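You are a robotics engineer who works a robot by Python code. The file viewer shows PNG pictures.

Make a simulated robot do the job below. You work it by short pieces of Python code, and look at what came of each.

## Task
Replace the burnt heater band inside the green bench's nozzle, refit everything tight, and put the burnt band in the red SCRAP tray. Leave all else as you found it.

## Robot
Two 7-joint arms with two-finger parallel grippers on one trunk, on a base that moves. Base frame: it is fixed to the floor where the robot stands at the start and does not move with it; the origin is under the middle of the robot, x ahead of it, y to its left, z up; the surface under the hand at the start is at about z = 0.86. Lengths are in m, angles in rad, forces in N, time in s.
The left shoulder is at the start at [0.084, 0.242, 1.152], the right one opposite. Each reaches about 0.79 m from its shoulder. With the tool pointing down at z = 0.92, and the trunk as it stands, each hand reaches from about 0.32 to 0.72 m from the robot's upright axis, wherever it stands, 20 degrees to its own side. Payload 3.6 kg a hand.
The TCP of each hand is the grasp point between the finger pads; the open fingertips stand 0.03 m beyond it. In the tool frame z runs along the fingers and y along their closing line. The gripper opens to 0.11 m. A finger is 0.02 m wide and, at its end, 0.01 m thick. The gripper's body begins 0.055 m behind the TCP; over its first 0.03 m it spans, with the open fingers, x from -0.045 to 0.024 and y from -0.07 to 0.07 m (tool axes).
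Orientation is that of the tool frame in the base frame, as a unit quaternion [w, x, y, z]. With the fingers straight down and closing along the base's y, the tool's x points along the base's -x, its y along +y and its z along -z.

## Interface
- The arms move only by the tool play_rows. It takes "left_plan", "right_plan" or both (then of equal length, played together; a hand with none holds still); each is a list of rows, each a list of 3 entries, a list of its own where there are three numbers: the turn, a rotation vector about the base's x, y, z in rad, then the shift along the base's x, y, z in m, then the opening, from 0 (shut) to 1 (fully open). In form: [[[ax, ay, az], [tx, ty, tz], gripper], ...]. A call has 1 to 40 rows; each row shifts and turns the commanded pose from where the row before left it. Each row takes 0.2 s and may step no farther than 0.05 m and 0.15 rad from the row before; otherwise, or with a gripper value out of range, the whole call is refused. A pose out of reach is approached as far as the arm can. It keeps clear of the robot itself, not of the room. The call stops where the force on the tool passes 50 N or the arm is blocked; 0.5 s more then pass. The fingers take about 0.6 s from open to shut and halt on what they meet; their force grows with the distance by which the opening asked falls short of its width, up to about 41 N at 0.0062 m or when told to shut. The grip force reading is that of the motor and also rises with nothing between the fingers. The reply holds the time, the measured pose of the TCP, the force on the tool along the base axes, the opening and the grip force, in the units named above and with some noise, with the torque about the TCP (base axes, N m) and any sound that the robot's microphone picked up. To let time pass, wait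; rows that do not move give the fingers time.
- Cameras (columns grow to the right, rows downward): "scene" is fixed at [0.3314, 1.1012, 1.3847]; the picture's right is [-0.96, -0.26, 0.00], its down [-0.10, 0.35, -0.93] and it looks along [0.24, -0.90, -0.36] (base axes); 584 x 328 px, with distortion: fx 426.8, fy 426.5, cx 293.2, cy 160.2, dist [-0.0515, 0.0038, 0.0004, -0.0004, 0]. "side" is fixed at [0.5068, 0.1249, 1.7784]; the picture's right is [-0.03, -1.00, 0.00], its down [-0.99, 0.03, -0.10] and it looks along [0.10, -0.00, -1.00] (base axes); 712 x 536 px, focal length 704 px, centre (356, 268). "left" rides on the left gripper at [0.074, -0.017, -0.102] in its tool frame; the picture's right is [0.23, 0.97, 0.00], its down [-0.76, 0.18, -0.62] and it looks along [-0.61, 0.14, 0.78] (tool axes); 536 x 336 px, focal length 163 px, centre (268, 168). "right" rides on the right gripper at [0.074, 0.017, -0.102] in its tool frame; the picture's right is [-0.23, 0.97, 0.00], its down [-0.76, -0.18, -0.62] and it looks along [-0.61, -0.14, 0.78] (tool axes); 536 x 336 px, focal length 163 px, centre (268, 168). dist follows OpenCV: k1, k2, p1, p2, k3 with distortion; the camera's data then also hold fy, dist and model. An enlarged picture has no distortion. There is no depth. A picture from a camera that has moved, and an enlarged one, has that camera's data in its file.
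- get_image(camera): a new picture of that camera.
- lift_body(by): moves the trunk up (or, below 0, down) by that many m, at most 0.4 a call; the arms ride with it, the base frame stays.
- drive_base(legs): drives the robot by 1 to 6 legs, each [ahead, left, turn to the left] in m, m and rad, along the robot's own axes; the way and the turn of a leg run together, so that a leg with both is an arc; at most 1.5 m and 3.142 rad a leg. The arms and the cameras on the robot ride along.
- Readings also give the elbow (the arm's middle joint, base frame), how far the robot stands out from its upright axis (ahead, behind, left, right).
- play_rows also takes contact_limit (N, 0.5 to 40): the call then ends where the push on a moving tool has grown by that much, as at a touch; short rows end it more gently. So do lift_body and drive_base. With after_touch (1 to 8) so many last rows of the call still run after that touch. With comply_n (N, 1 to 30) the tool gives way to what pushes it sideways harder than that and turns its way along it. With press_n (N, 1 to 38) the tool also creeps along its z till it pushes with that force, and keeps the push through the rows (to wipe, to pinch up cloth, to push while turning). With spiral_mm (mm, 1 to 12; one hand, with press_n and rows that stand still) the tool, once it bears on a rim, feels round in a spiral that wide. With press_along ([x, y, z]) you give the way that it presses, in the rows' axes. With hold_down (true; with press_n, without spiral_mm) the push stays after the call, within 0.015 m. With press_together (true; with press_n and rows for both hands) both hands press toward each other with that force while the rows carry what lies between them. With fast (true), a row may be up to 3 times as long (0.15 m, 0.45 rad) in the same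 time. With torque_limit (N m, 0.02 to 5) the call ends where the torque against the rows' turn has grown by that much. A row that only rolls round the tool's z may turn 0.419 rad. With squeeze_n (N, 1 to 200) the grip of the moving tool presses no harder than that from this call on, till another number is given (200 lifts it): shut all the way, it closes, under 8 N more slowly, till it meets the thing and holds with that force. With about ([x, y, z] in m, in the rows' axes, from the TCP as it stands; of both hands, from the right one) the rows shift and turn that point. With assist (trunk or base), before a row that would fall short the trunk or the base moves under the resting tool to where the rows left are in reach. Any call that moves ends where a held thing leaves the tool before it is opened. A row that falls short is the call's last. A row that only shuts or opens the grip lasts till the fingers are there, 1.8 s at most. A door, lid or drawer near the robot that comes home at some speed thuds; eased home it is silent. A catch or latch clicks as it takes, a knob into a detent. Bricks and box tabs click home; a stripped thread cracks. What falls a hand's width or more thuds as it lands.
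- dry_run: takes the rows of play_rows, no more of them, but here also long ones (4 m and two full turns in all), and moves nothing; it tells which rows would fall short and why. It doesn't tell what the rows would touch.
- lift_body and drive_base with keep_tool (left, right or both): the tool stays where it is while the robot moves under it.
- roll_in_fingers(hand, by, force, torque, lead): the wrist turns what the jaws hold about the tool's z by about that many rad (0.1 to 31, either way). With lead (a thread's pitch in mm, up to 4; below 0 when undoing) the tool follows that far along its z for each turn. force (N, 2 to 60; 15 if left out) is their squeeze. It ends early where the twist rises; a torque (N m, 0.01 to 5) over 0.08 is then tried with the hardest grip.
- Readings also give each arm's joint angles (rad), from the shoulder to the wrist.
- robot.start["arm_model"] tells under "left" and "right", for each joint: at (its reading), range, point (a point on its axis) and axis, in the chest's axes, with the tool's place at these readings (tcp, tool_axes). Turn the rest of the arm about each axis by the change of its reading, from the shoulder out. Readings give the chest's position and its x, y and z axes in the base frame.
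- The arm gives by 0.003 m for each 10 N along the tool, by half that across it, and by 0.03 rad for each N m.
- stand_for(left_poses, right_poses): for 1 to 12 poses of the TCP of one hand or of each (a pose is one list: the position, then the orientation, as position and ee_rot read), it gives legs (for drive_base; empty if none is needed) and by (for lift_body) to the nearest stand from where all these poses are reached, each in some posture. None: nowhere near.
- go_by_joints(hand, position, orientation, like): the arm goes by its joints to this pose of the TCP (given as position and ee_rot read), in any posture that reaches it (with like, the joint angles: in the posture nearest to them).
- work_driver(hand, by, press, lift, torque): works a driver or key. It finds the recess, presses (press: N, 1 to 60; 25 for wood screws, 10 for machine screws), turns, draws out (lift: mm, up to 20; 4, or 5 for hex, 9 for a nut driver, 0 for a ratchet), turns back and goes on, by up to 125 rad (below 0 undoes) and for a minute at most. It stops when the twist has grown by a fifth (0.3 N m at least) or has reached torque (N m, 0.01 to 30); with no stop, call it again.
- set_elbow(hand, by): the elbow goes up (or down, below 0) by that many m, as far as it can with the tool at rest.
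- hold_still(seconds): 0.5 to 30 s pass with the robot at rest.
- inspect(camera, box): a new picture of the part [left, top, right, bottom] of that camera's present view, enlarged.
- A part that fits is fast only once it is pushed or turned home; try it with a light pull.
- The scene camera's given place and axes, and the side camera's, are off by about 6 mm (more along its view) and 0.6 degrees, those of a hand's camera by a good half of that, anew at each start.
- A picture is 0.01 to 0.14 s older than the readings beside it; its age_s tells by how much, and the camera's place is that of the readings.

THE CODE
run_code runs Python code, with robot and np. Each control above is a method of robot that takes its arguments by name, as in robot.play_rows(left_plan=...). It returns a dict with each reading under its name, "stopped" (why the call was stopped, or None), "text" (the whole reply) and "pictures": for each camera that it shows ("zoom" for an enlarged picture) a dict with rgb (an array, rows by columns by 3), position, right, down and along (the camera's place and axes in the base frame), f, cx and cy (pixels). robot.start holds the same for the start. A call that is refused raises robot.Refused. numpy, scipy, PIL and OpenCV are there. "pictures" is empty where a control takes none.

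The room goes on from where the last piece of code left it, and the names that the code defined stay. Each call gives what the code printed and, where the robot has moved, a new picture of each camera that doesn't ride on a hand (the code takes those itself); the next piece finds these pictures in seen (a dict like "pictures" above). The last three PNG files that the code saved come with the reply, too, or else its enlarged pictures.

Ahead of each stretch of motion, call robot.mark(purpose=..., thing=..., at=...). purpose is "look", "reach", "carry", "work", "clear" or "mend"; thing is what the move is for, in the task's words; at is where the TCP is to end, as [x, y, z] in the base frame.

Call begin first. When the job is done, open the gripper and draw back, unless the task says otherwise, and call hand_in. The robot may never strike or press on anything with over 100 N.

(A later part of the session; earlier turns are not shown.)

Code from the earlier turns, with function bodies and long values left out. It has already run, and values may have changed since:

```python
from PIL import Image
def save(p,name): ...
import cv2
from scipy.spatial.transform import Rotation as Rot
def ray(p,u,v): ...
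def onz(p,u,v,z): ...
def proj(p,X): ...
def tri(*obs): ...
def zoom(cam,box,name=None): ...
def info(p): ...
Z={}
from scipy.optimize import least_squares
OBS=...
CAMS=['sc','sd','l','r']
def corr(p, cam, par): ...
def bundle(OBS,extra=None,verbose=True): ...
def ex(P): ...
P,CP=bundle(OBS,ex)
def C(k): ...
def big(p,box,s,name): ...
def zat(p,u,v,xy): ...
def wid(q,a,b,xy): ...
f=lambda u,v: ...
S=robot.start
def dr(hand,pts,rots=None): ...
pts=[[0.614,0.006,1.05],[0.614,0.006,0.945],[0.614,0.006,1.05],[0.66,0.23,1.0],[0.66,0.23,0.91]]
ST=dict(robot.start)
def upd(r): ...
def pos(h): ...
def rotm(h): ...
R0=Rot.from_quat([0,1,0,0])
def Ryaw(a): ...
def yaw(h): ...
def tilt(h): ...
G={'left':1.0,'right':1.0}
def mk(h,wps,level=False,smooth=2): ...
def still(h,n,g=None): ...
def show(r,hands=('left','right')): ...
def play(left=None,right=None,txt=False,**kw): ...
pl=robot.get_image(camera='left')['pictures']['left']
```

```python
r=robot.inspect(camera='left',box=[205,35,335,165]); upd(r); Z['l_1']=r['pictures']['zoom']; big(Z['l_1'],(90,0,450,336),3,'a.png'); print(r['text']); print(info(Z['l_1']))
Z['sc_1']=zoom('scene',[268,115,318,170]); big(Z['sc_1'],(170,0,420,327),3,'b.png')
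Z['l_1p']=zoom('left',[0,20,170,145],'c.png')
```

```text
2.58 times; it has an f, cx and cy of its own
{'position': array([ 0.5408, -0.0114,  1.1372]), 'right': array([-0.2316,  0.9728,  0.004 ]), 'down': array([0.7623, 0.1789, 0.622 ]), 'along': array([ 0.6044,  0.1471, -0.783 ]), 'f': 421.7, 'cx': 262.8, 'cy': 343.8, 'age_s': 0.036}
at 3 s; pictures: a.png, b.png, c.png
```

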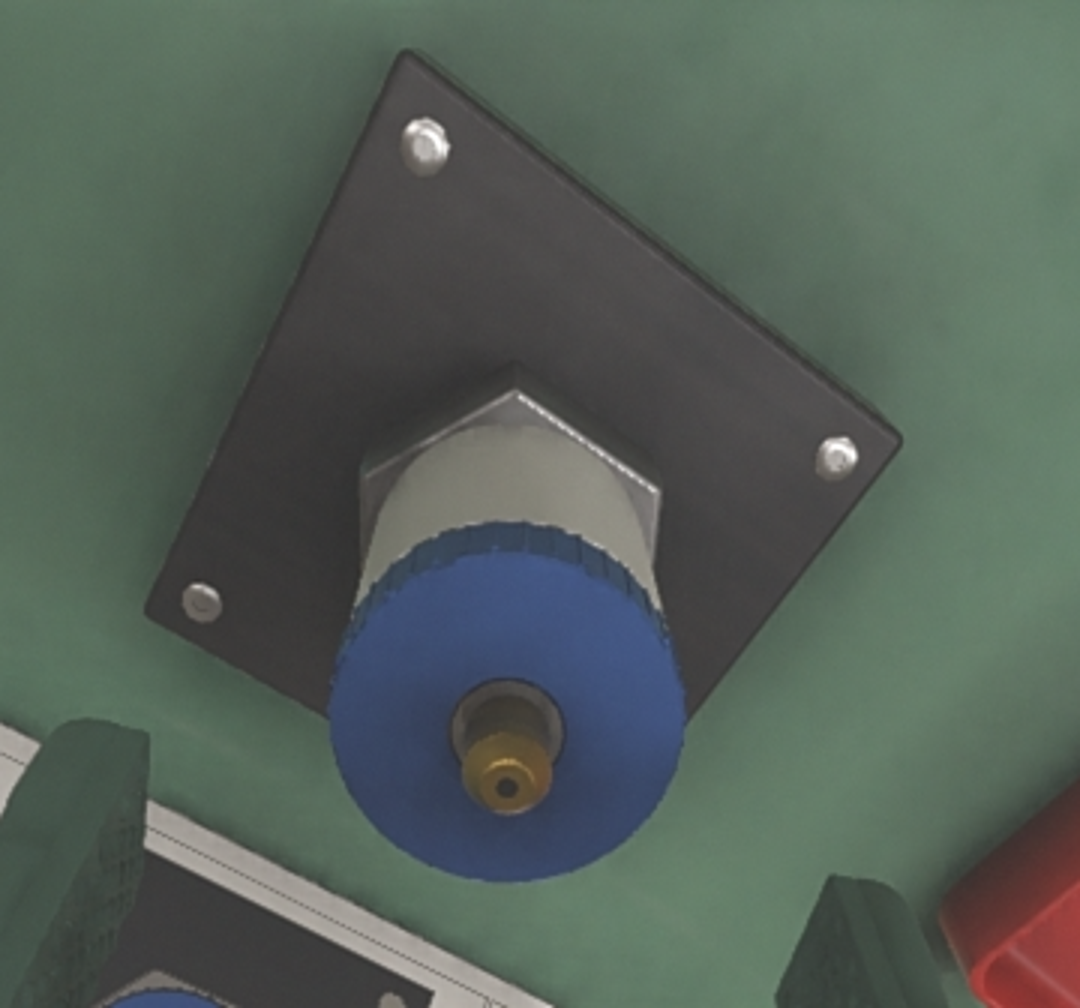

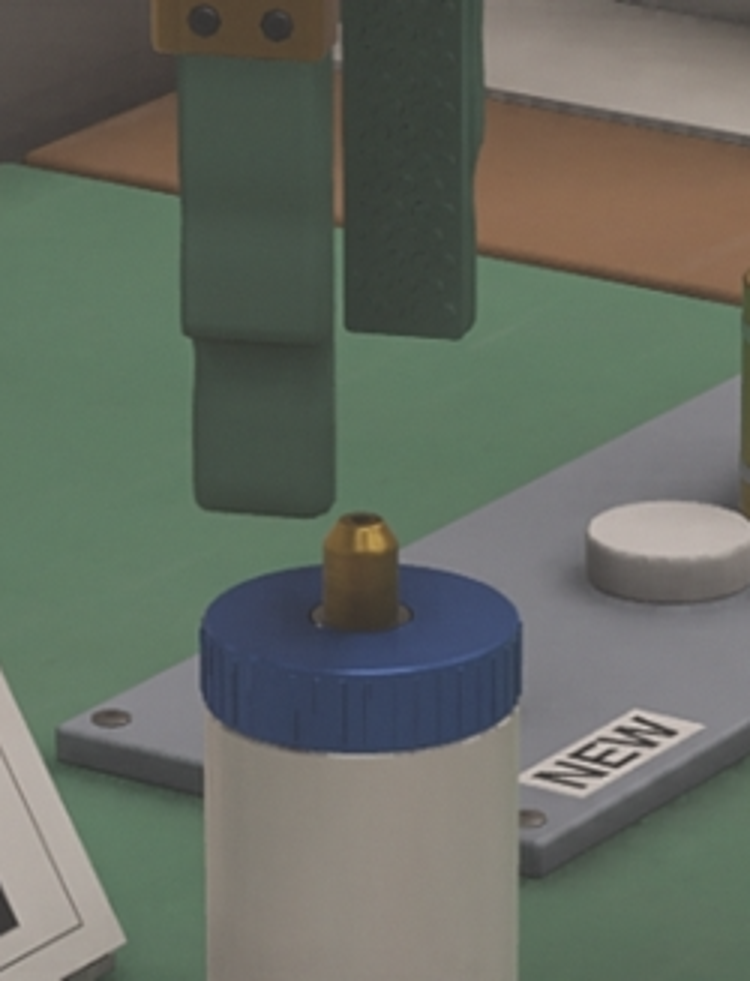

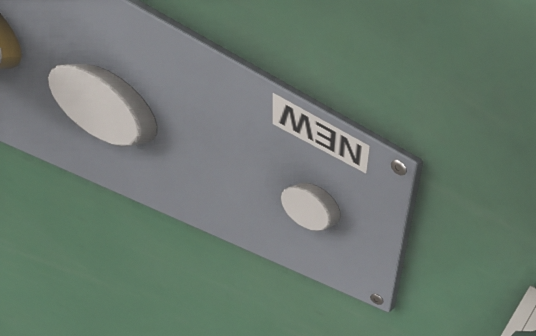

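```python
f1=lambda u,v:(90+u/3-.33,v/3-.33); f2=lambda u,v:(170+u/3-.33,v/3-.33)
OBS2=OBS+[('C','l_1',*f1(426,147)),('D','l_1',*f1(837,458)),('B','l_1',*f1(202,602)),('tip','l_1',*f1(507,787)),
 ('tip','sc_1',*f2(361,519)),('E','sc_1',*f2(110,717)),('F','l_1p',399,167),('E','l_1p',376,298),('s1','l_1p',307,207),('s2','l_1p',97,105)]
def tool(h,v): return pos(h)+rotm(h).apply(v)
w=ST['left_grip_width']
KN=[('sc_1',tool('left',[0,w/2+.005,.03]),f2(265,505),(0.7,2.0)),('sc_1',tool('left',[0,-w/2-.005,.03]),f2(410.5,325),(0.7,2.0)),
    ('l_1',tool('left',[.01,-w/2,.03]),f1(149,731),(1.5,2.5)),('l_1',tool('left',[.01,w/2,.03]),f1(832,874),(1.5,2.5))]
def bundle(OBS,KN,extra=None,verbose=True):
    names=sorted(set(o[0] for o in OBS)); X0=[]
    for n in names:
        ob=[(Z[k],u,v) for m,k,u,v in OBS if m==n]
        X0.append(tri(*ob)[0] if len(ob)>1 else onz(*ob[0],0.87))
    x0=np.r_[np.zeros(24),np.ravel(X0)]
    def res(x):
        r=[]; P={n:x[24+3*i:27+3*i] for i,n in enumerate(names)}
        def cam(k):
            c=k.split('_')[0]; i=CAMS.index(c); return c,corr(Z[k],c,x[6*i:6*i+6])
        for n,k,u,v in OBS:
            c,q=cam(k); r+=list((proj(q,P[n])-[u,v])/(0.8+(q['f']*0.001 if c in 'lr' else 0)))
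        for k,X,uv,s in KN:
            c,q=cam(k); r+=list((proj(q,X)-uv)/np.array(s))
        for i,c in enumerate(CAMS):
            s=1 if c in('sc','sd') else 0.55
            r+=list(x[6*i:6*i+3]/(np.array([.004,.004,.007])*s))+list(x[6*i+3:6*i+6]/(0.008*s))
        if extra: r+=extra(P)
        return np.array(r)
    s=least_squares(res,x0,x_scale=0.001)
    P={n:s.x[24+3*i:27+3*i] for i,n in enumerate(names)}
    sd=np.sqrt(np.diag(np.linalg.inv(s.jac.T@s.jac)))
    CP={c:s.x[6*i:6*i+6] for i,c in enumerate(CAMS)}
    if verbose:
        for i,n in enumerate(names): print(n,P[n].round(4),sd[24+3*i:27+3*i].round(4))
        for c in CAMS: print(c,CP[c].round(4))
        rr=s.fun[:2*len(OBS)].reshape(-1,2)
        print('worst',[(OBS[i][:2],rr[i].round(1)) for i in np.argsort(-np.linalg.norm(rr,axis=1))[:5]],'cost',s.cost)
        print('known',s.fun[2*len(OBS):2*len(OBS)+2*len(KN)].round(1))
    return P,CP
P,CP=bundle(OBS2,[],ex)
for k,X,uv,s in KN: print(k,proj(C(k),X).round(1),np.round(uv,1))
P,CP=bundle(OBS2,KN,ex)
```

```text
A [0.6721 0.0348 0.882 ] [0.002  0.0017 0.0025]
B [ 0.6424 -0.0503  0.882 ] [0.0019 0.0016 0.0025]
C [ 0.5572 -0.0206  0.882 ] [0.0018 0.0016 0.0024]
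D [0.5868 0.0645 0.8819] [0.0018 0.0017 0.0024]
E [ 0.7189 -0.202   0.8661] [0.0022 0.0018 0.0027]
F [ 0.6298 -0.1711  0.8661] [0.002  0.0018 0.0027]
G [ 0.5471 -0.411   0.8661] [0.0021 0.0027 0.0027]
band [ 0.609  -0.3483  0.9172] [0.0022 0.0026 0.0028]
s1 [ 0.6621 -0.2214  0.8746] [0.0021 0.0019 0.0028]
s2 [ 0.6327 -0.3054  0.8752] [0.0021 0.0021 0.0028]
tip [0.6147 0.0072 0.9873] [0.0019 0.0016 0.0022]
sc [ 0.0038 -0.0037  0.005  -0.0061  0.01    0.0087]
sd [ 0.0005 -0.0031 -0.0022  0.004  -0.0044 -0.002 ]
l [ 0.0016 -0.0013 -0.0019 -0.0013  0.003  -0.0036]
r [ 0.0005  0.0007  0.005  -0.0014  0.0027 -0.0029]
worst [(('F', 'sc_new'), array([-1.7, -0.2])), (('C', 'l_noz'), array([ 1.6, -0.3])), (('s2', 'l_new'), array([-0.2,  1.4])), (('E', 'sc_1'), array([0.8, 1. ])), (('band', 'r_new'), array([-0.1, -1.1]))] cost 17.52801250958869
known []
sc_1 [267.9 162.3] [258. 168.]
sc_1 [316.  103.1] [306.5 108. ]
l_1 [141.3 233.8] [139.3 243.3]
l_1 [369.9 283.7] [367. 291.]
A [0.6674 0.0345 0.8848] [0.0005 0.0005 0.0009]
B [ 0.6378 -0.0502  0.8848] [0.0004 0.0005 0.0009]
C [ 0.553  -0.0206  0.8848] [0.0004 0.0005 0.0009]
D [0.5826 0.064  0.8847] [0.0004 0.0005 0.0009]
E [ 0.7138 -0.2012  0.8693] [0.0007 0.0009 0.0011]
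F [ 0.6251 -0.1704  0.8693] [0.0005 0.0009 0.0011]
G [ 0.5426 -0.409   0.8693] [0.0009 0.002  0.0011]
band [ 0.6041 -0.3465  0.9203] [0.0009 0.002  0.0012]
s1 [ 0.6573 -0.2204  0.8777] [0.0006 0.001  0.0013]
s2 [ 0.6279 -0.3041  0.8784] [0.0006 0.0013 0.0012]
tip [0.6102 0.007  0.9897] [0.0003 0.0005 0.0007]
sc [ 0.0076 -0.005   0.0077 -0.0055  0.0105  0.0096]
sd [ 0.0011  0.     -0.0012  0.0031 -0.0041 -0.0015]
l [ 0.0027 -0.0035 -0.0053 -0.001   0.0017 -0.0043]
r [ 0.0004 -0.0004  0.0019  0.0001  0.0023 -0.0028]
worst [(('F', 'sc_new'), array([-1.7, -0.3])), (('s2', 'l_new'), array([0.3, 1.6])), (('E', 'sc_1'), array([0.9, 1.1])), (('F', 'l_1p'), array([-0.4, -1.3])), (('C', 'l_noz'), array([1.3, 0. ]))] cost 23.407949180623444
known [ 0.2 -0.6  0.5 -0.4  1.5 -0.2 -1.2  0. ]
at 3 s; pictures: none, as the robot has not moved
```

```python
NZ=np.array([0.6103,0.007])
robot.mark(purpose='reach',thing='blue nut of the nozzle',at=[0.6103,0.007,0.9915])
r=play(left=mk('left',[([NZ[0],NZ[1],0.9915],0,0.58,0.016)],level=True)+still('left',1,0.58))
Z['sc_2']=zoom('scene',[268,125,318,175]); big(Z['sc_2'],(170,0,420,327),3,'b.png')
Z['l_2']=zoom('left',[205,90,335,200]); big(Z['l_2'],(70,0,470,336),3,'a.png')
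```

```text
t 5.4 stopped: None
left [0.609  0.0077 0.9905] yaw -0.004 tilt [ 0.004 -0.002] F [-0.1, 0.6, 0.1] T [-0.02, -0.02, 0.02] w 0.0636 gf 0.2 q [1.848, -0.03, -1.674, 0.815, 2.321, -1.892, 1.44]
  > left joints allow a turn about the tool's z of: [4.712, -1.745]
at 5 s; pictures: scene, side, b.png, a.png
```

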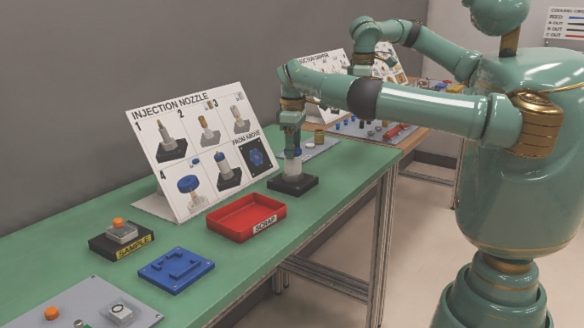

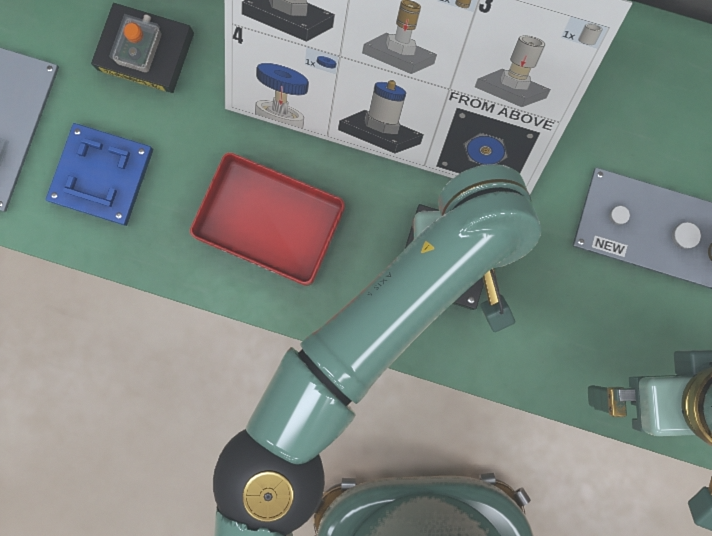

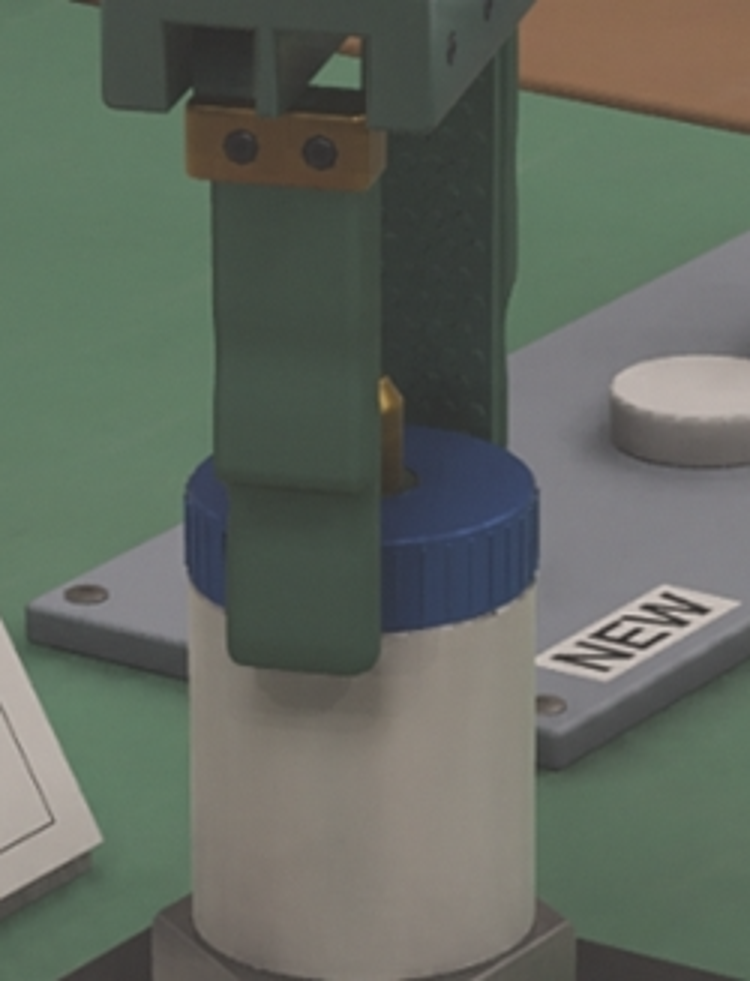

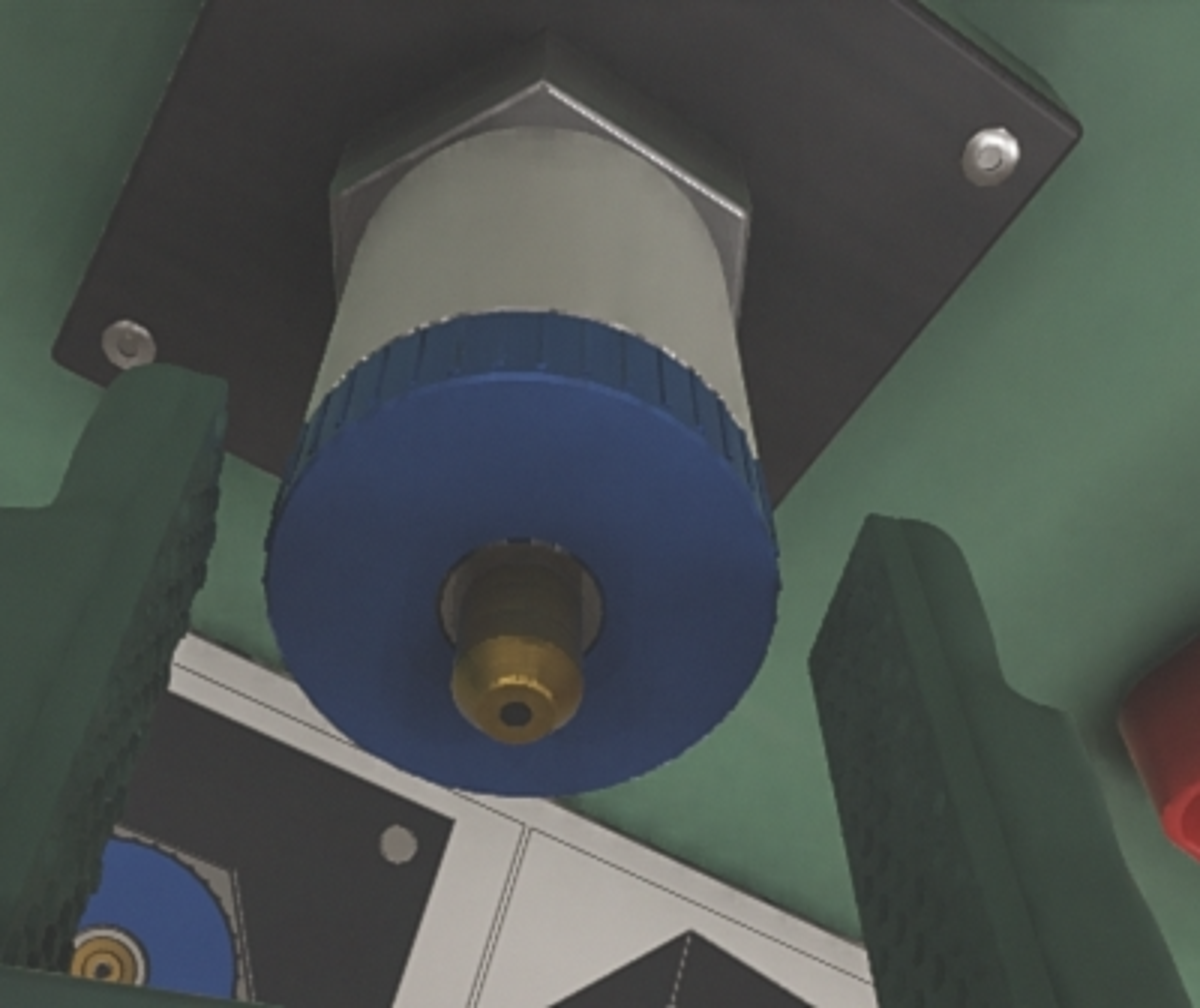

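```python
f3=lambda u,v:(70+u/3-.33,v/3-.33)
OBS2+=[('D','l_2',*f3(990,156)),('B','l_2',*f3(128,344)),('tip','l_2',*f3(516,713)),('E','sc_2',*f2(85,594))]
w=ST['left_grip_width']
KN+=[('sc_2',tool('left',[0,w/2+.005,.03]),f2(304,660),(0.7,2.0)),
    ('l_2',tool('left',[.01,-w/2,.03]),f3(228,378),(1.5,2.5)),('l_2',tool('left',[.01,w/2,.03]),f3(868,512),(1.5,2.5)),('l_2',tool('left',[-.01,w/2,.03]),f3(808,660),(1.5,2.5))]
P,CP=bundle(OBS2,KN,ex)
def circ(q,c,z,r,img,T,col=(255,0,0)):
    for a in np.linspace(0,2*np.pi,72):
        u,v=T(*proj(q,[c[0]+r*np.cos(a),c[1]+r*np.sin(a),z])); cv2.circle(img,(int(round(u)),int(round(v))),1,col,-1)
im=np.array(big(Z['l_2'],(70,0,470,336),3,'a.png')); T=lambda u,v:((u+.33-70)*3,(v+.33)*3)
tz=P['tip'][2]
for dz in(-.0164,-.030): circ(C('l_2'),P['tip'],tz+dz,.025,im,T)
Image.fromarray(im).save('a.png')
q=C('sc_2'); print('fingertip front edge z',zat(q,*f2(296,672),tool('left',[0,w/2+.01,.03])[:2]),tool('left',[0,w/2+.01,.03]))
dirv=P['tip'][:2]-q['position'][:2]; dirv/=np.linalg.norm(dirv)
print('nut bottom',zat(q,*f2(362,631),P['tip'][:2]-dirv*.025),'nut top',zat(q,*f2(362,541),P['tip'][:2]-dirv*.025))
```

```text
A [0.6677 0.0343 0.8843] [0.0004 0.0004 0.0007]
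B [ 0.6381 -0.0505  0.8843] [0.0004 0.0004 0.0007]
C [ 0.5534 -0.0206  0.8843] [0.0004 0.0004 0.0007]
D [0.5829 0.0637 0.8842] [0.0003 0.0004 0.0007]
E [ 0.714  -0.2009  0.8689] [0.0006 0.0008 0.001 ]
F [ 0.6254 -0.1702  0.8689] [0.0005 0.0007 0.0009]
G [ 0.5428 -0.4083  0.8689] [0.0009 0.0019 0.001 ]
band [ 0.6043 -0.3459  0.9199] [0.0008 0.0019 0.0011]
s1 [ 0.6576 -0.2202  0.8772] [0.0006 0.0009 0.0012]
s2 [ 0.6283 -0.3038  0.878 ] [0.0006 0.0012 0.0011]
tip [0.6106 0.0068 0.9893] [0.0003 0.0003 0.0005]
sc [ 0.0076 -0.0051  0.008  -0.0058  0.0102  0.0105]
sd [ 0.0016 -0.0002  0.0005  0.0032 -0.0043 -0.0017]
l [ 0.0037 -0.0036 -0.004  -0.0001 -0.0002 -0.0056]
r [ 0.0006 -0.0006  0.0031 -0.      0.0025 -0.0027]
worst [(('B', 'l_2'), array([2.5, 0.5])), (('tip', 'l_1'), array([-1.9, -0.2])), (('s2', 'l_new'), array([1.1, 1.5])), (('F', 'sc_new'), array([-1.8, -0.4])), (('F', 'l_1p'), array([-1.1, -1.4]))] cost 46.747355262338104
known [ 0.8 -1.   1.1 -0.8 -0.6 -0.3 -1.9  0.1 -0.9 -0.1  3.7 -0.2 -0.3 -0.2
 -0.9  0.4]
fingertip front edge z [0.60880731 0.04930918 0.96048056] [0.60928724 0.04943934 0.96041704]
nut bottom [0.60412054 0.03097512 0.96006449] nut top [0.60403707 0.03095326 0.97356516]
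at 5 s; pictures: a.png
```

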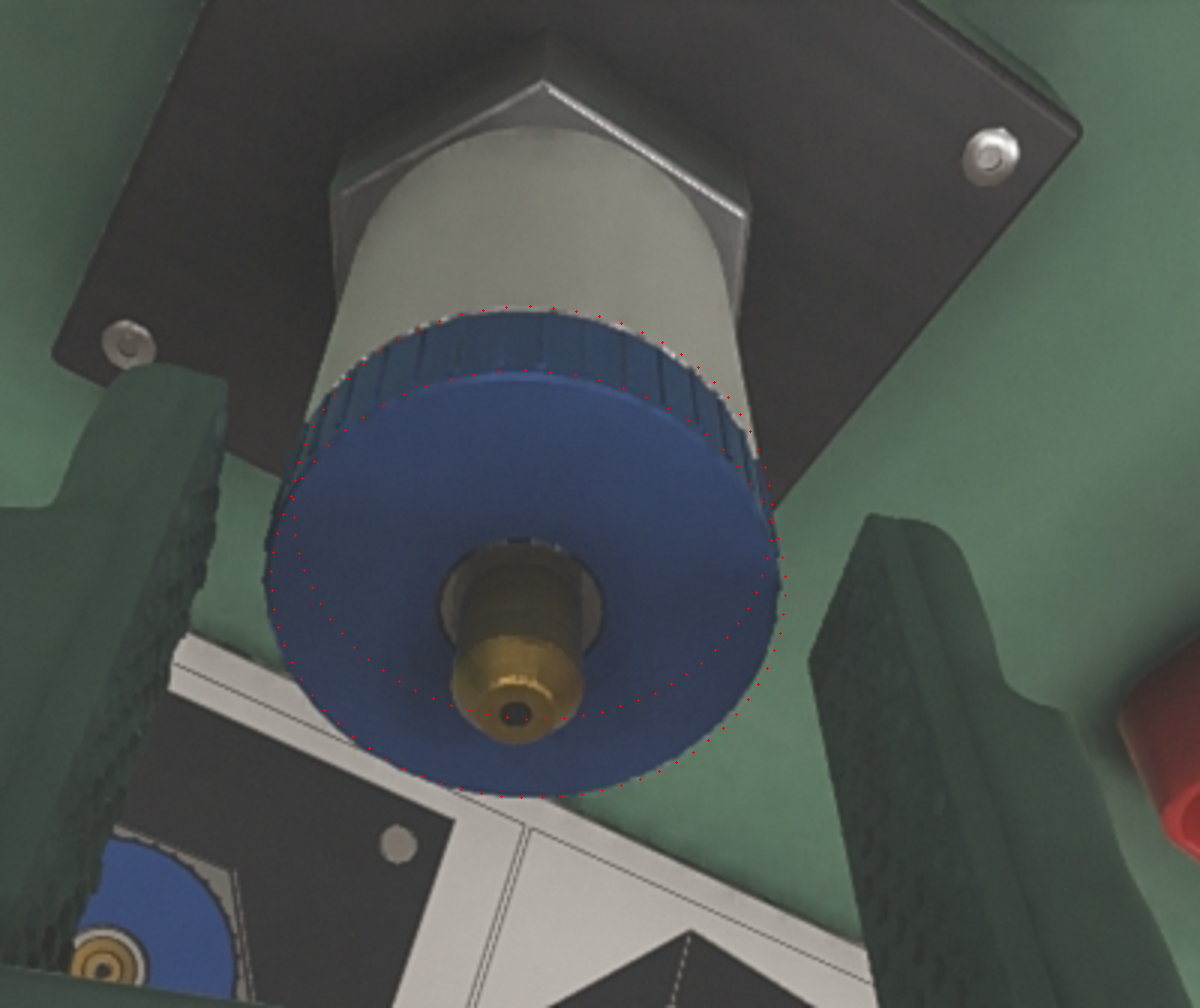

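```python
robot.mark(purpose='work',thing='blue nut of the nozzle (unscrew)',at=[0.6105,0.0065,0.992])
r=play(left=[[[0,0,0],[0.0005,-0.0007,0.001],0.55],[[0,0,0],[0.0004,-0.0006,0.0009],0.53]])
r=upd(robot.roll_in_fingers(hand='left',by=-6.28,force=25,torque=1.5,lead=-1.5)); print(r['text'])
Z['sc_3']=zoom('scene',[268,125,318,175]); big(Z['sc_3'],(170,0,420,327),3,'b.png')
Z['l_3']=zoom('left',[205,90,335,200]); big(Z['l_3'],(70,0,470,336),3,'a.png')
```

```text
t 5.9 stopped: None
left [0.6107 0.0072 0.9926] yaw -0.004 tilt [ 0.004 -0.002] F [-0.2, -0.8, 0.0] T [-0.02, 0.0, -0.01] w 0.0606 gf 0.1 q [1.852, -0.033, -1.672, 0.806, 2.325, -1.897, 1.438]
  > left joints allow a turn about the tool's z of: [4.712, -1.745]
time: 37.6
left_position: [0.6112, 0.0069, 0.9951]
left_ee_rot: [0.002, 0.003, 1.0, 0.002]
left_force: [-0.4, -0.8, -0.8]
left_mean force: [-0.06, 0.07, -0.27]
left_ft_torque: [0.02, 0.03, -0.02]
left_grip_width: 0.0729
left_finger_force: 0.1
left_joint angles: [1.744, -0.051, -1.398, 0.78, 2.143, -2.08, 1.522]
left_elbow: [0.3939, 0.1957, 1.1547]
right_position: [0.4441, -0.1712, 1.089]
right_ee_rot: [-0.001, 0.0, 1.0, 0.0]
right_force: [0.6, -0.1, -0.6]
right_mean force: [0.2, -0.22, -0.2]
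right_ft_torque: [-0.01, 0.02, -0.01]
right_grip_width: 0.1099
right_finger_force: 0.1
right_joint angles: [2.201, 0.73, -1.705, 1.941, -1.841, 1.965, -2.59]
right_elbow: [0.3108, -0.4295, 1.2584]
trunk travel left (down, up): [-0.268, 0.495]
robot x, y, heading: [-0.0007, -0.0012, 0.003]
stands out: [0.663, 0.272, 0.298, 0.493]
chest position: [0.0653, -0.0003, 1.1548]
chest axes: [[0.984, 0.0, -0.178], [0.0, 1.0, 0.0001], [0.178, -0.0001, 0.984]]
fingers rolled: -6.283
strokes: 3
at 38 s; pictures: scene, side, b.png, a.png
```

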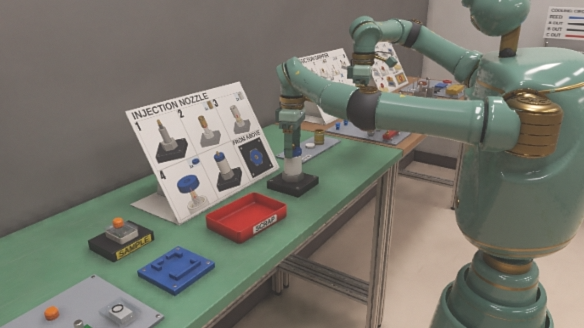

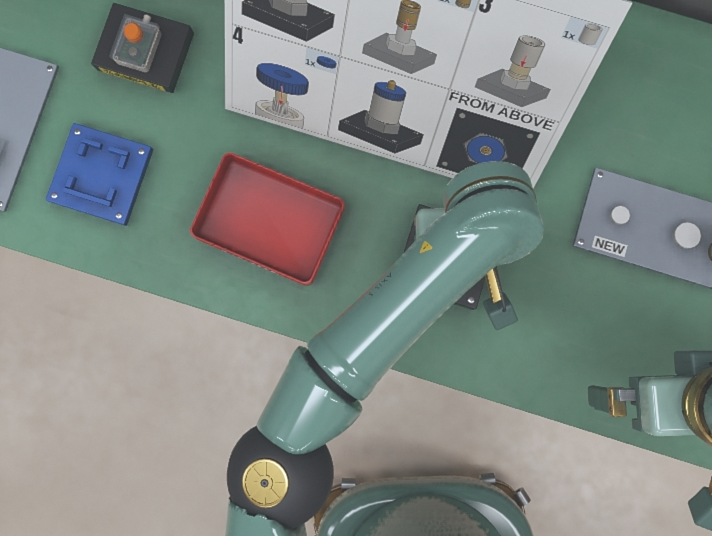

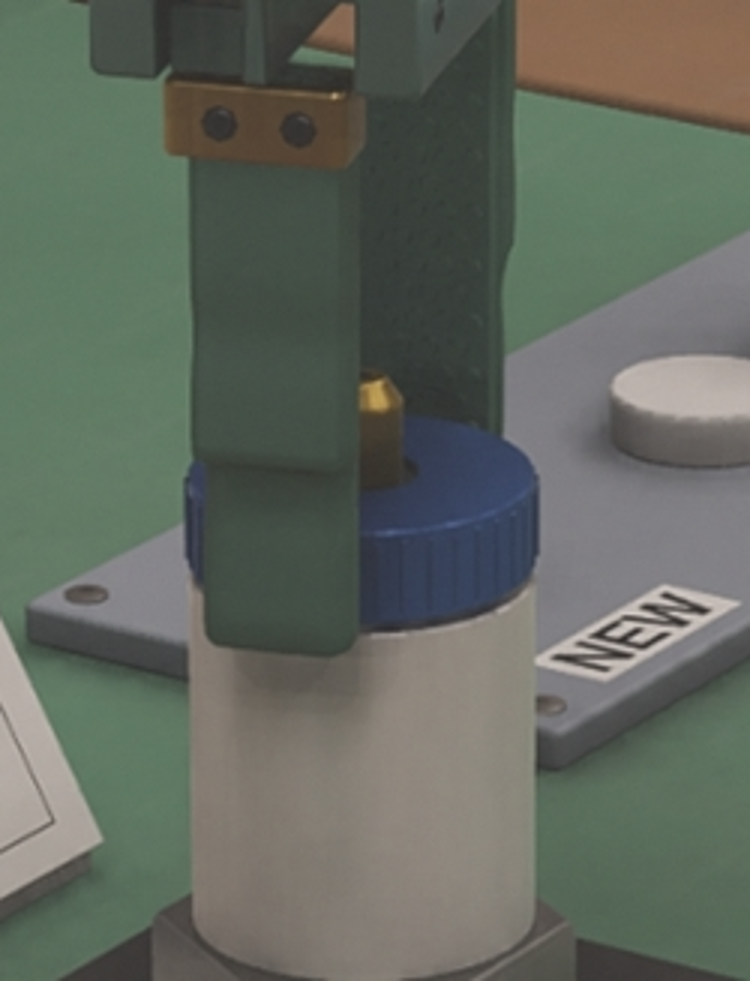

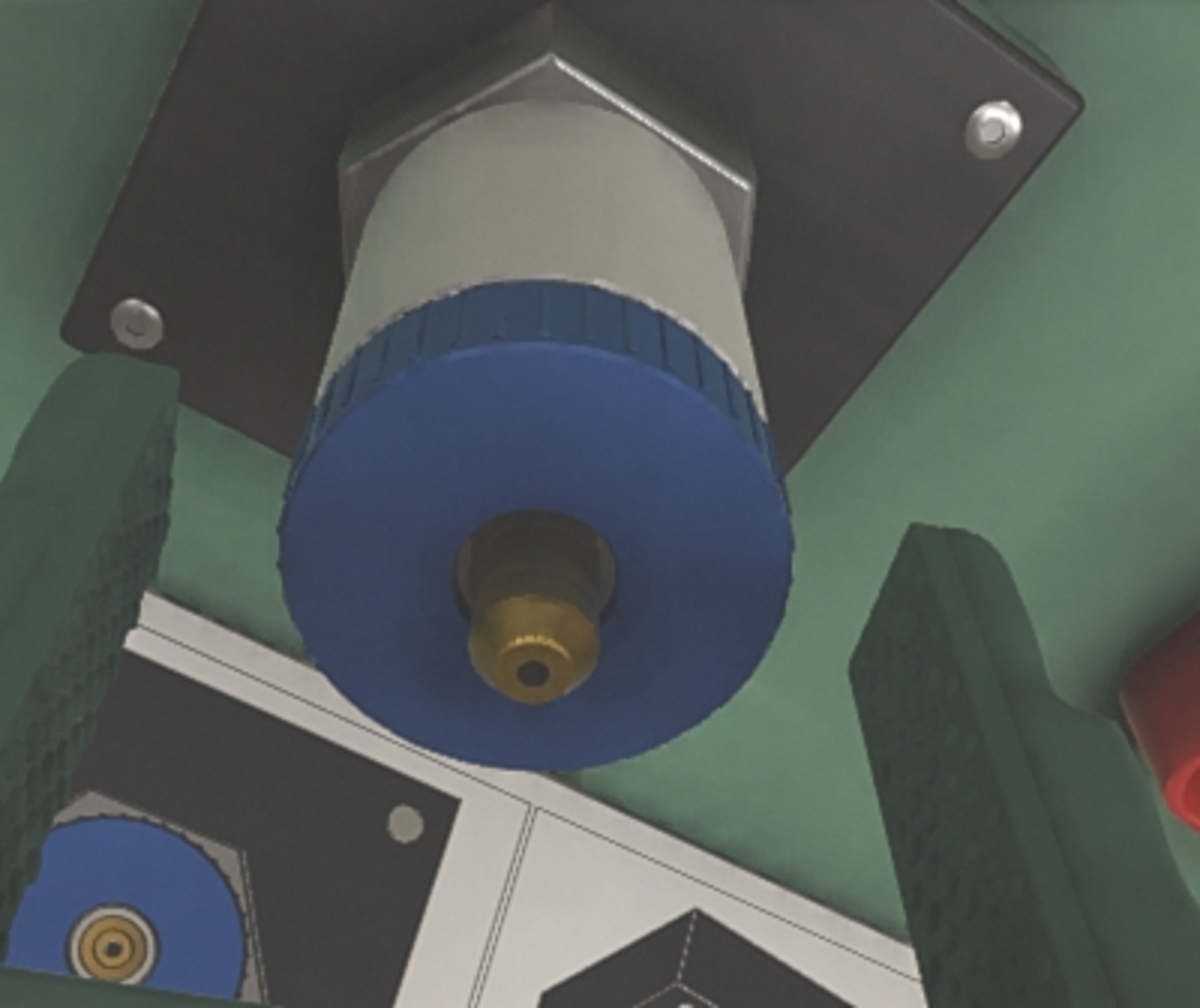

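```python
r=upd(robot.roll_in_fingers(hand='left',by=-31,force=20,lead=-1.5)); print(r['text'])
Z['sc_4']=zoom('scene',[268,125,318,175]); big(Z['sc_4'],(170,0,420,327),3,'b.png')
Z['l_4']=zoom('left',[205,90,335,200]); big(Z['l_4'],(70,0,470,336),3,'a.png')
```

```text
time: 108.3
left_position: [0.6112, 0.008, 0.9985]
left_ee_rot: [0.001, -0.577, 0.817, 0.006]
left_force: [-0.4, 0.3, 0.0]
left_mean force: [0.37, 0.23, 0.48]
left_ft_torque: [-0.01, 0.02, -0.01]
left_grip_width: 0.073
left_finger_force: 0.1
left_joint angles: [1.737, -0.066, -1.361, 0.757, 2.136, -2.126, 2.773]
left_elbow: [0.3932, 0.1948, 1.1568]
right_position: [0.4441, -0.1712, 1.089]
right_ee_rot: [-0.001, 0.0, 1.0, 0.0]
right_force: [0.4, 0.2, -0.1]
right_mean force: [-0.03, -0.08, -0.04]
right_ft_torque: [-0.04, -0.01, 0.01]
right_grip_width: 0.1099
right_finger_force: 0.0
right_joint angles: [2.201, 0.73, -1.705, 1.941, -1.841, 1.965, -2.59]
right_elbow: [0.3108, -0.4295, 1.2584]
trunk travel left (down, up): [-0.268, 0.495]
robot x, y, heading: [-0.0007, -0.0012, 0.003]
stands out: [0.672, 0.272, 0.298, 0.493]
chest position: [0.0653, -0.0003, 1.1548]
chest axes: [[0.984, 0.0, -0.178], [0.0, 1.0, 0.0001], [0.178, -0.0001, 0.984]]
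fingers rolled: -16.93
strokes: 6
at 108 s; pictures: scene, side, b.png, a.png
```

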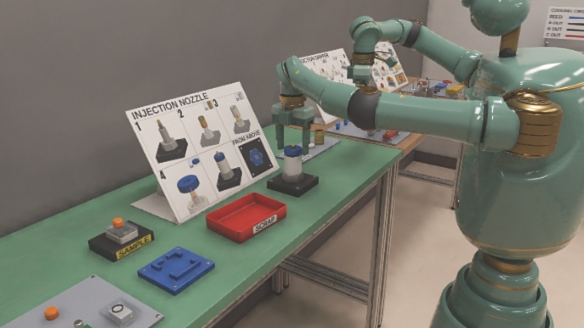

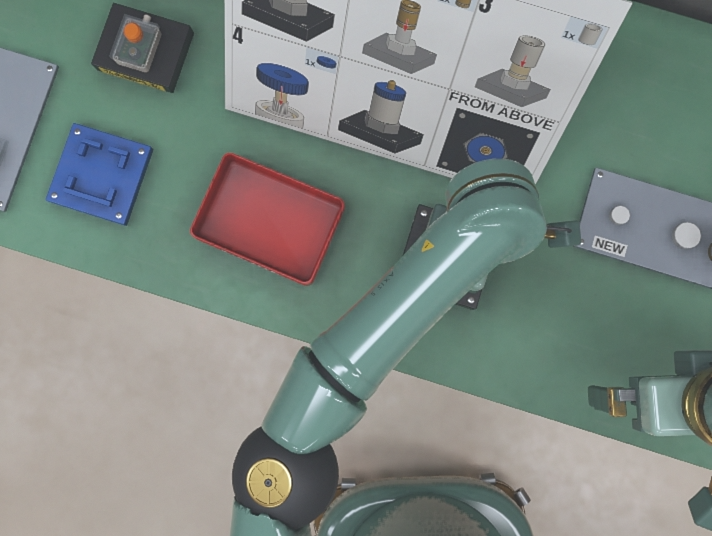

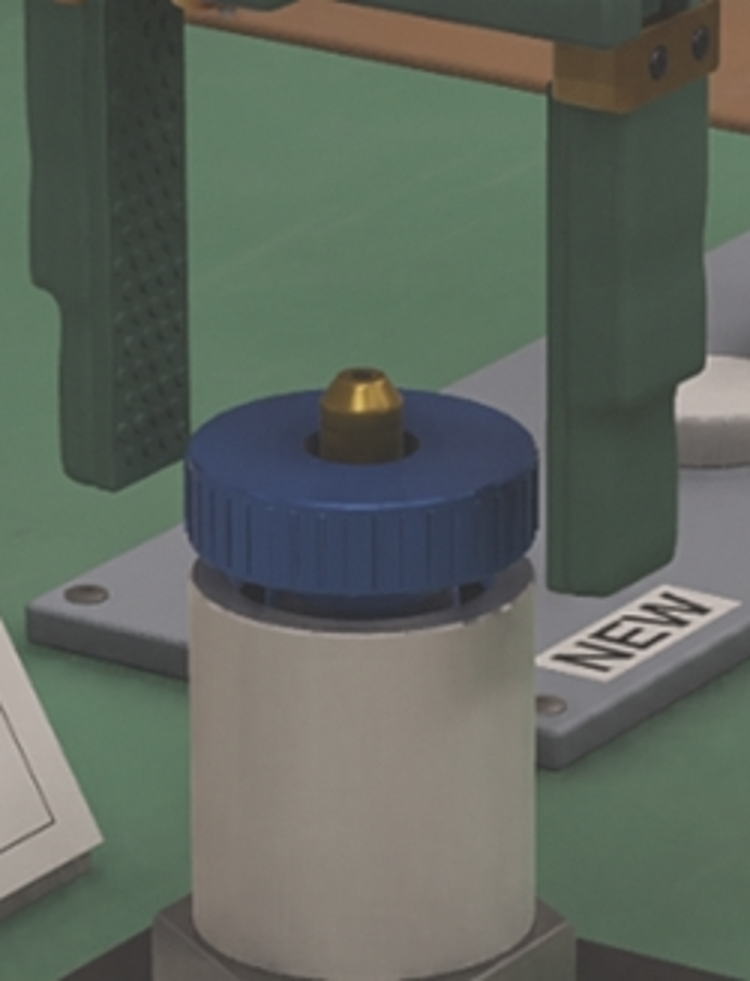

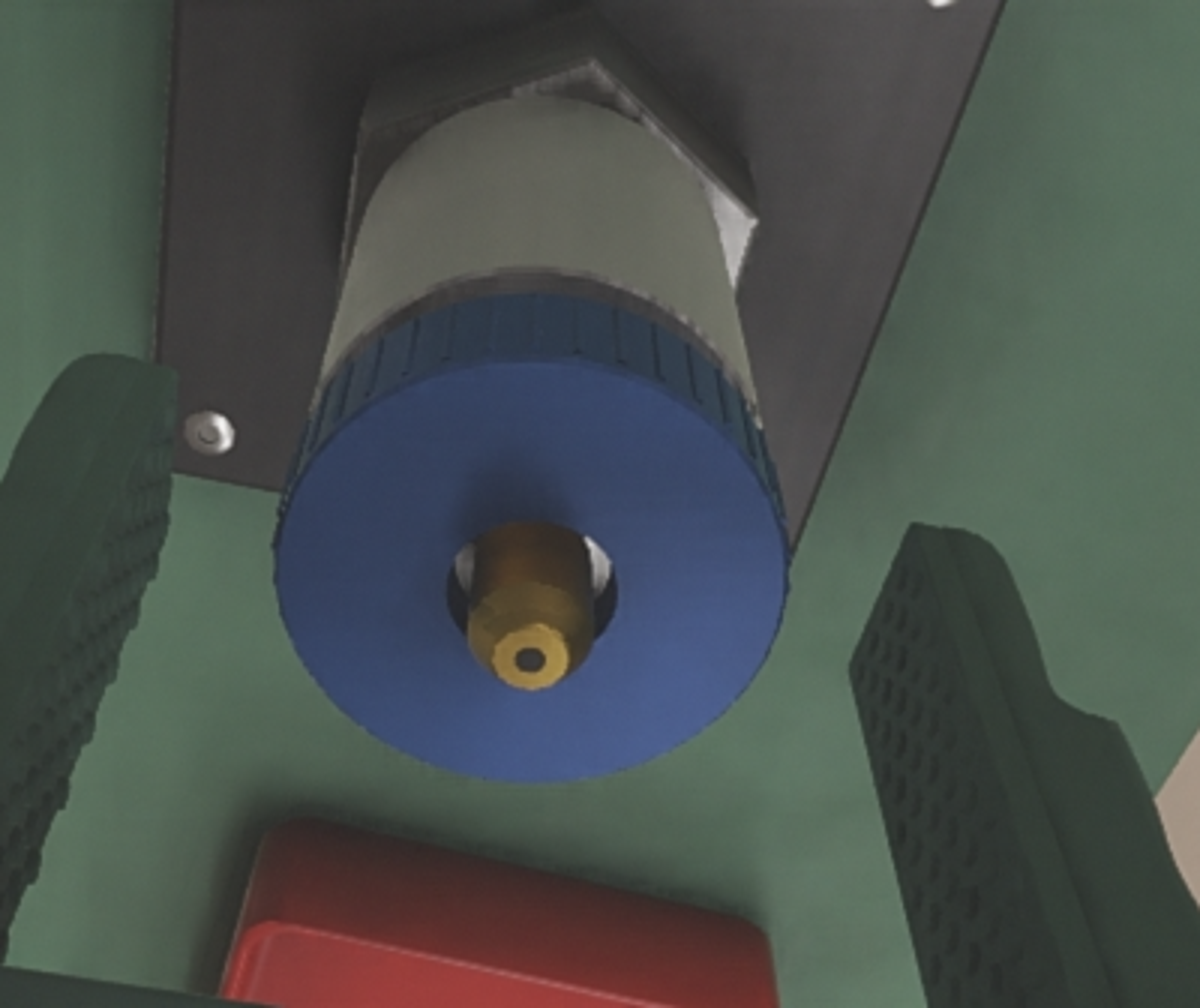

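```python
print(r['stopped'])
r=upd(robot.roll_in_fingers(hand='left',by=-31,force=20,lead=-1.5)); print(r['text'], r['stopped'])
Z['sc_5']=zoom('scene',[268,125,318,175]); big(Z['sc_5'],(170,0,420,327),3,'b.png')
Z['l_5']=zoom('left',[205,90,335,200]); big(Z['l_5'],(70,0,470,336),3,'a.png')
```

```text
None
time: 125.5
left_position: [0.6106, 0.0079, 1.002]
left_ee_rot: [-0.003, -0.578, 0.816, 0.005]
left_force: [0.0, 1.0, -0.6]
left_ft_torque: [0.0, -0.02, 0.02]
left_grip_width: 0.0477
left_finger_force: 19.2
left_joint angles: [1.733, -0.07, -1.323, 0.749, 2.133, -2.161, 2.787]
left_elbow: [0.3954, 0.193, 1.155]
right_position: [0.4441, -0.1712, 1.089]
right_ee_rot: [-0.001, 0.0, 1.0, 0.0]
right_force: [0.1, -0.1, 0.3]
right_ft_torque: [-0.02, -0.03, -0.02]
right_grip_width: 0.1099
right_finger_force: 0.1
right_joint angles: [2.201, 0.73, -1.705, 1.941, -1.841, 1.965, -2.59]
right_elbow: [0.3108, -0.4295, 1.2584]
trunk travel left (down, up): [-0.268, 0.495]
robot x, y, heading: [-0.0007, -0.0012, 0.003]
stands out: [0.673, 0.272, 0.299, 0.493]
chest position: [0.0654, -0.0004, 1.1548]
chest axes: [[0.984, 0.0, -0.1781], [0.0, 1.0, 0.0002], [0.1781, -0.0002, 0.984]]
fingers rolled: -3.142
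strokes: 2
stopped: it has come off its thread and is still held it has come off its thread and is still held
at 126 s; pictures: scene, side, b.png, a.png
```

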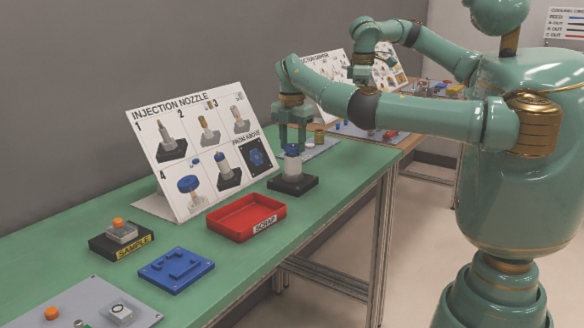

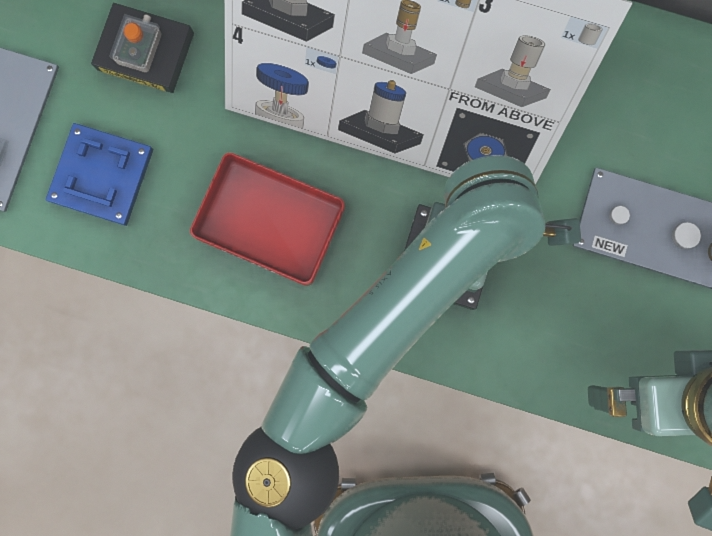

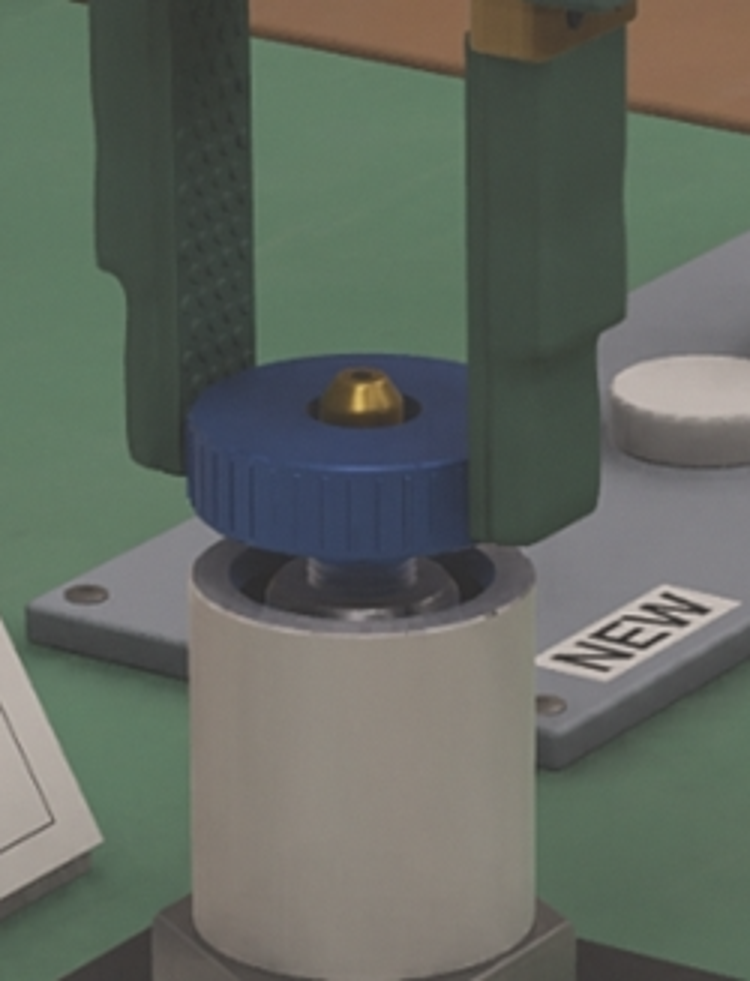

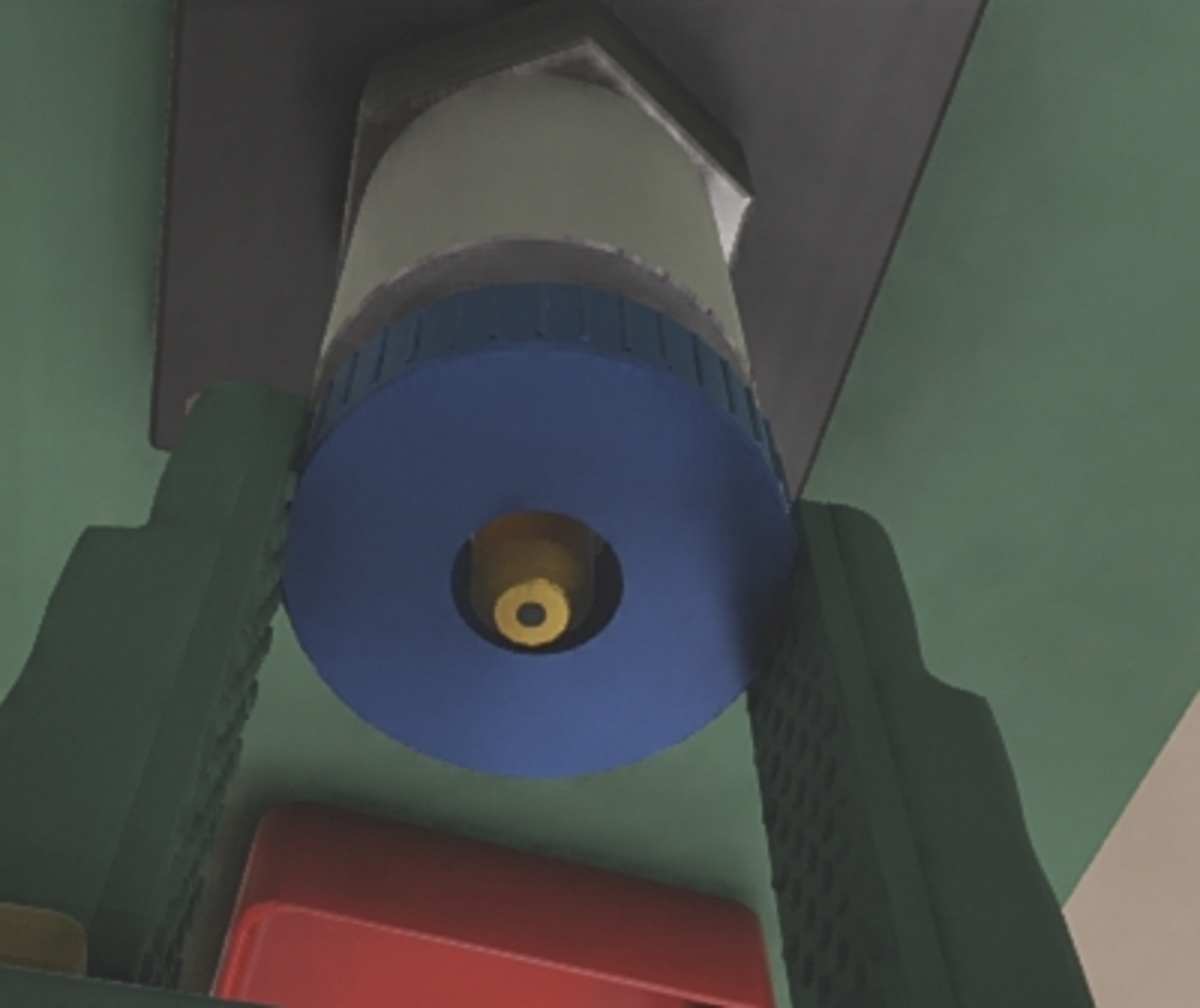

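```python
NUT_OFF=dict(p=pos('left'),yaw=yaw('left'),tilt=tilt('left'))
G['left']=0.0
p=pos('left'); PK=np.array([0.548,0.135])
L=mk('left',[([p[0],p[1],1.040],None,0,0.013),([PK[0]+0.006,PK[1]-0.012,1.035],0.8,0,0.035),([PK[0],PK[1],0.985],0.75,0,0.035),([PK[0],PK[1],0.903],0.75,0,0.028)],level=True)
R=mk('right',[([0.59,-0.335,1.03],-0.45,0.65,0.03),([0.6043,-0.346,0.985],-0.5,0.6,0.02)])
print(len(L),len(R))
n=max(len(L),len(R)); 
print(robot.dry_run(left_plan=L+still('left',n-len(L),0),right_plan=R+still('right',n-len(R),0.6))['text'])
robot.mark(purpose='carry',thing='blue nut (set aside on the bench)',at=[0.548,0.135,0.894])
r=play(left=L,right=R,squeeze_n=20)
Z['sc_6']=zoom('scene',[268,125,318,185]); big(Z['sc_6'],(170,0,420,327),3,'a.png')
Z['l_6']=robot.get_image(camera='left')['pictures']['left']; save(Z['l_6'],'b.png')
Z['r_6']=robot.get_image(camera='right')['pictures']['right']; save(Z['r_6'],'c.png')
```

```text
14 13
every row is in reach
t 129.5 stopped: None
left [0.5478 0.1367 0.9042] yaw 0.752 tilt [-0.0007  0.0019] F [-0.2, -0.3, -0.6] T [-0.01, -0.02, -0.02] w 0.0477 gf 18.8 q [1.389, 0.457, -1.218, 1.503, 1.972, -2.143, 2.456]
right [ 0.6028 -0.347   0.9848] yaw -0.497 tilt [-0.0044 -0.001 ] F [0.1, 0.1, 0.8] T [-0.03, -0.01, 0.01] w 0.0666 gf 0.0 q [1.953, 0.75, -1.869, 1.19, -1.929, 1.791, -2.793]
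  > left joints allow a turn about the tool's z of: [5.76, -0.698]
  > right joints allow a turn about the tool's z of: [6.109, -0.175]
at 130 s; pictures: scene, side, a.png, b.png, c.png
```

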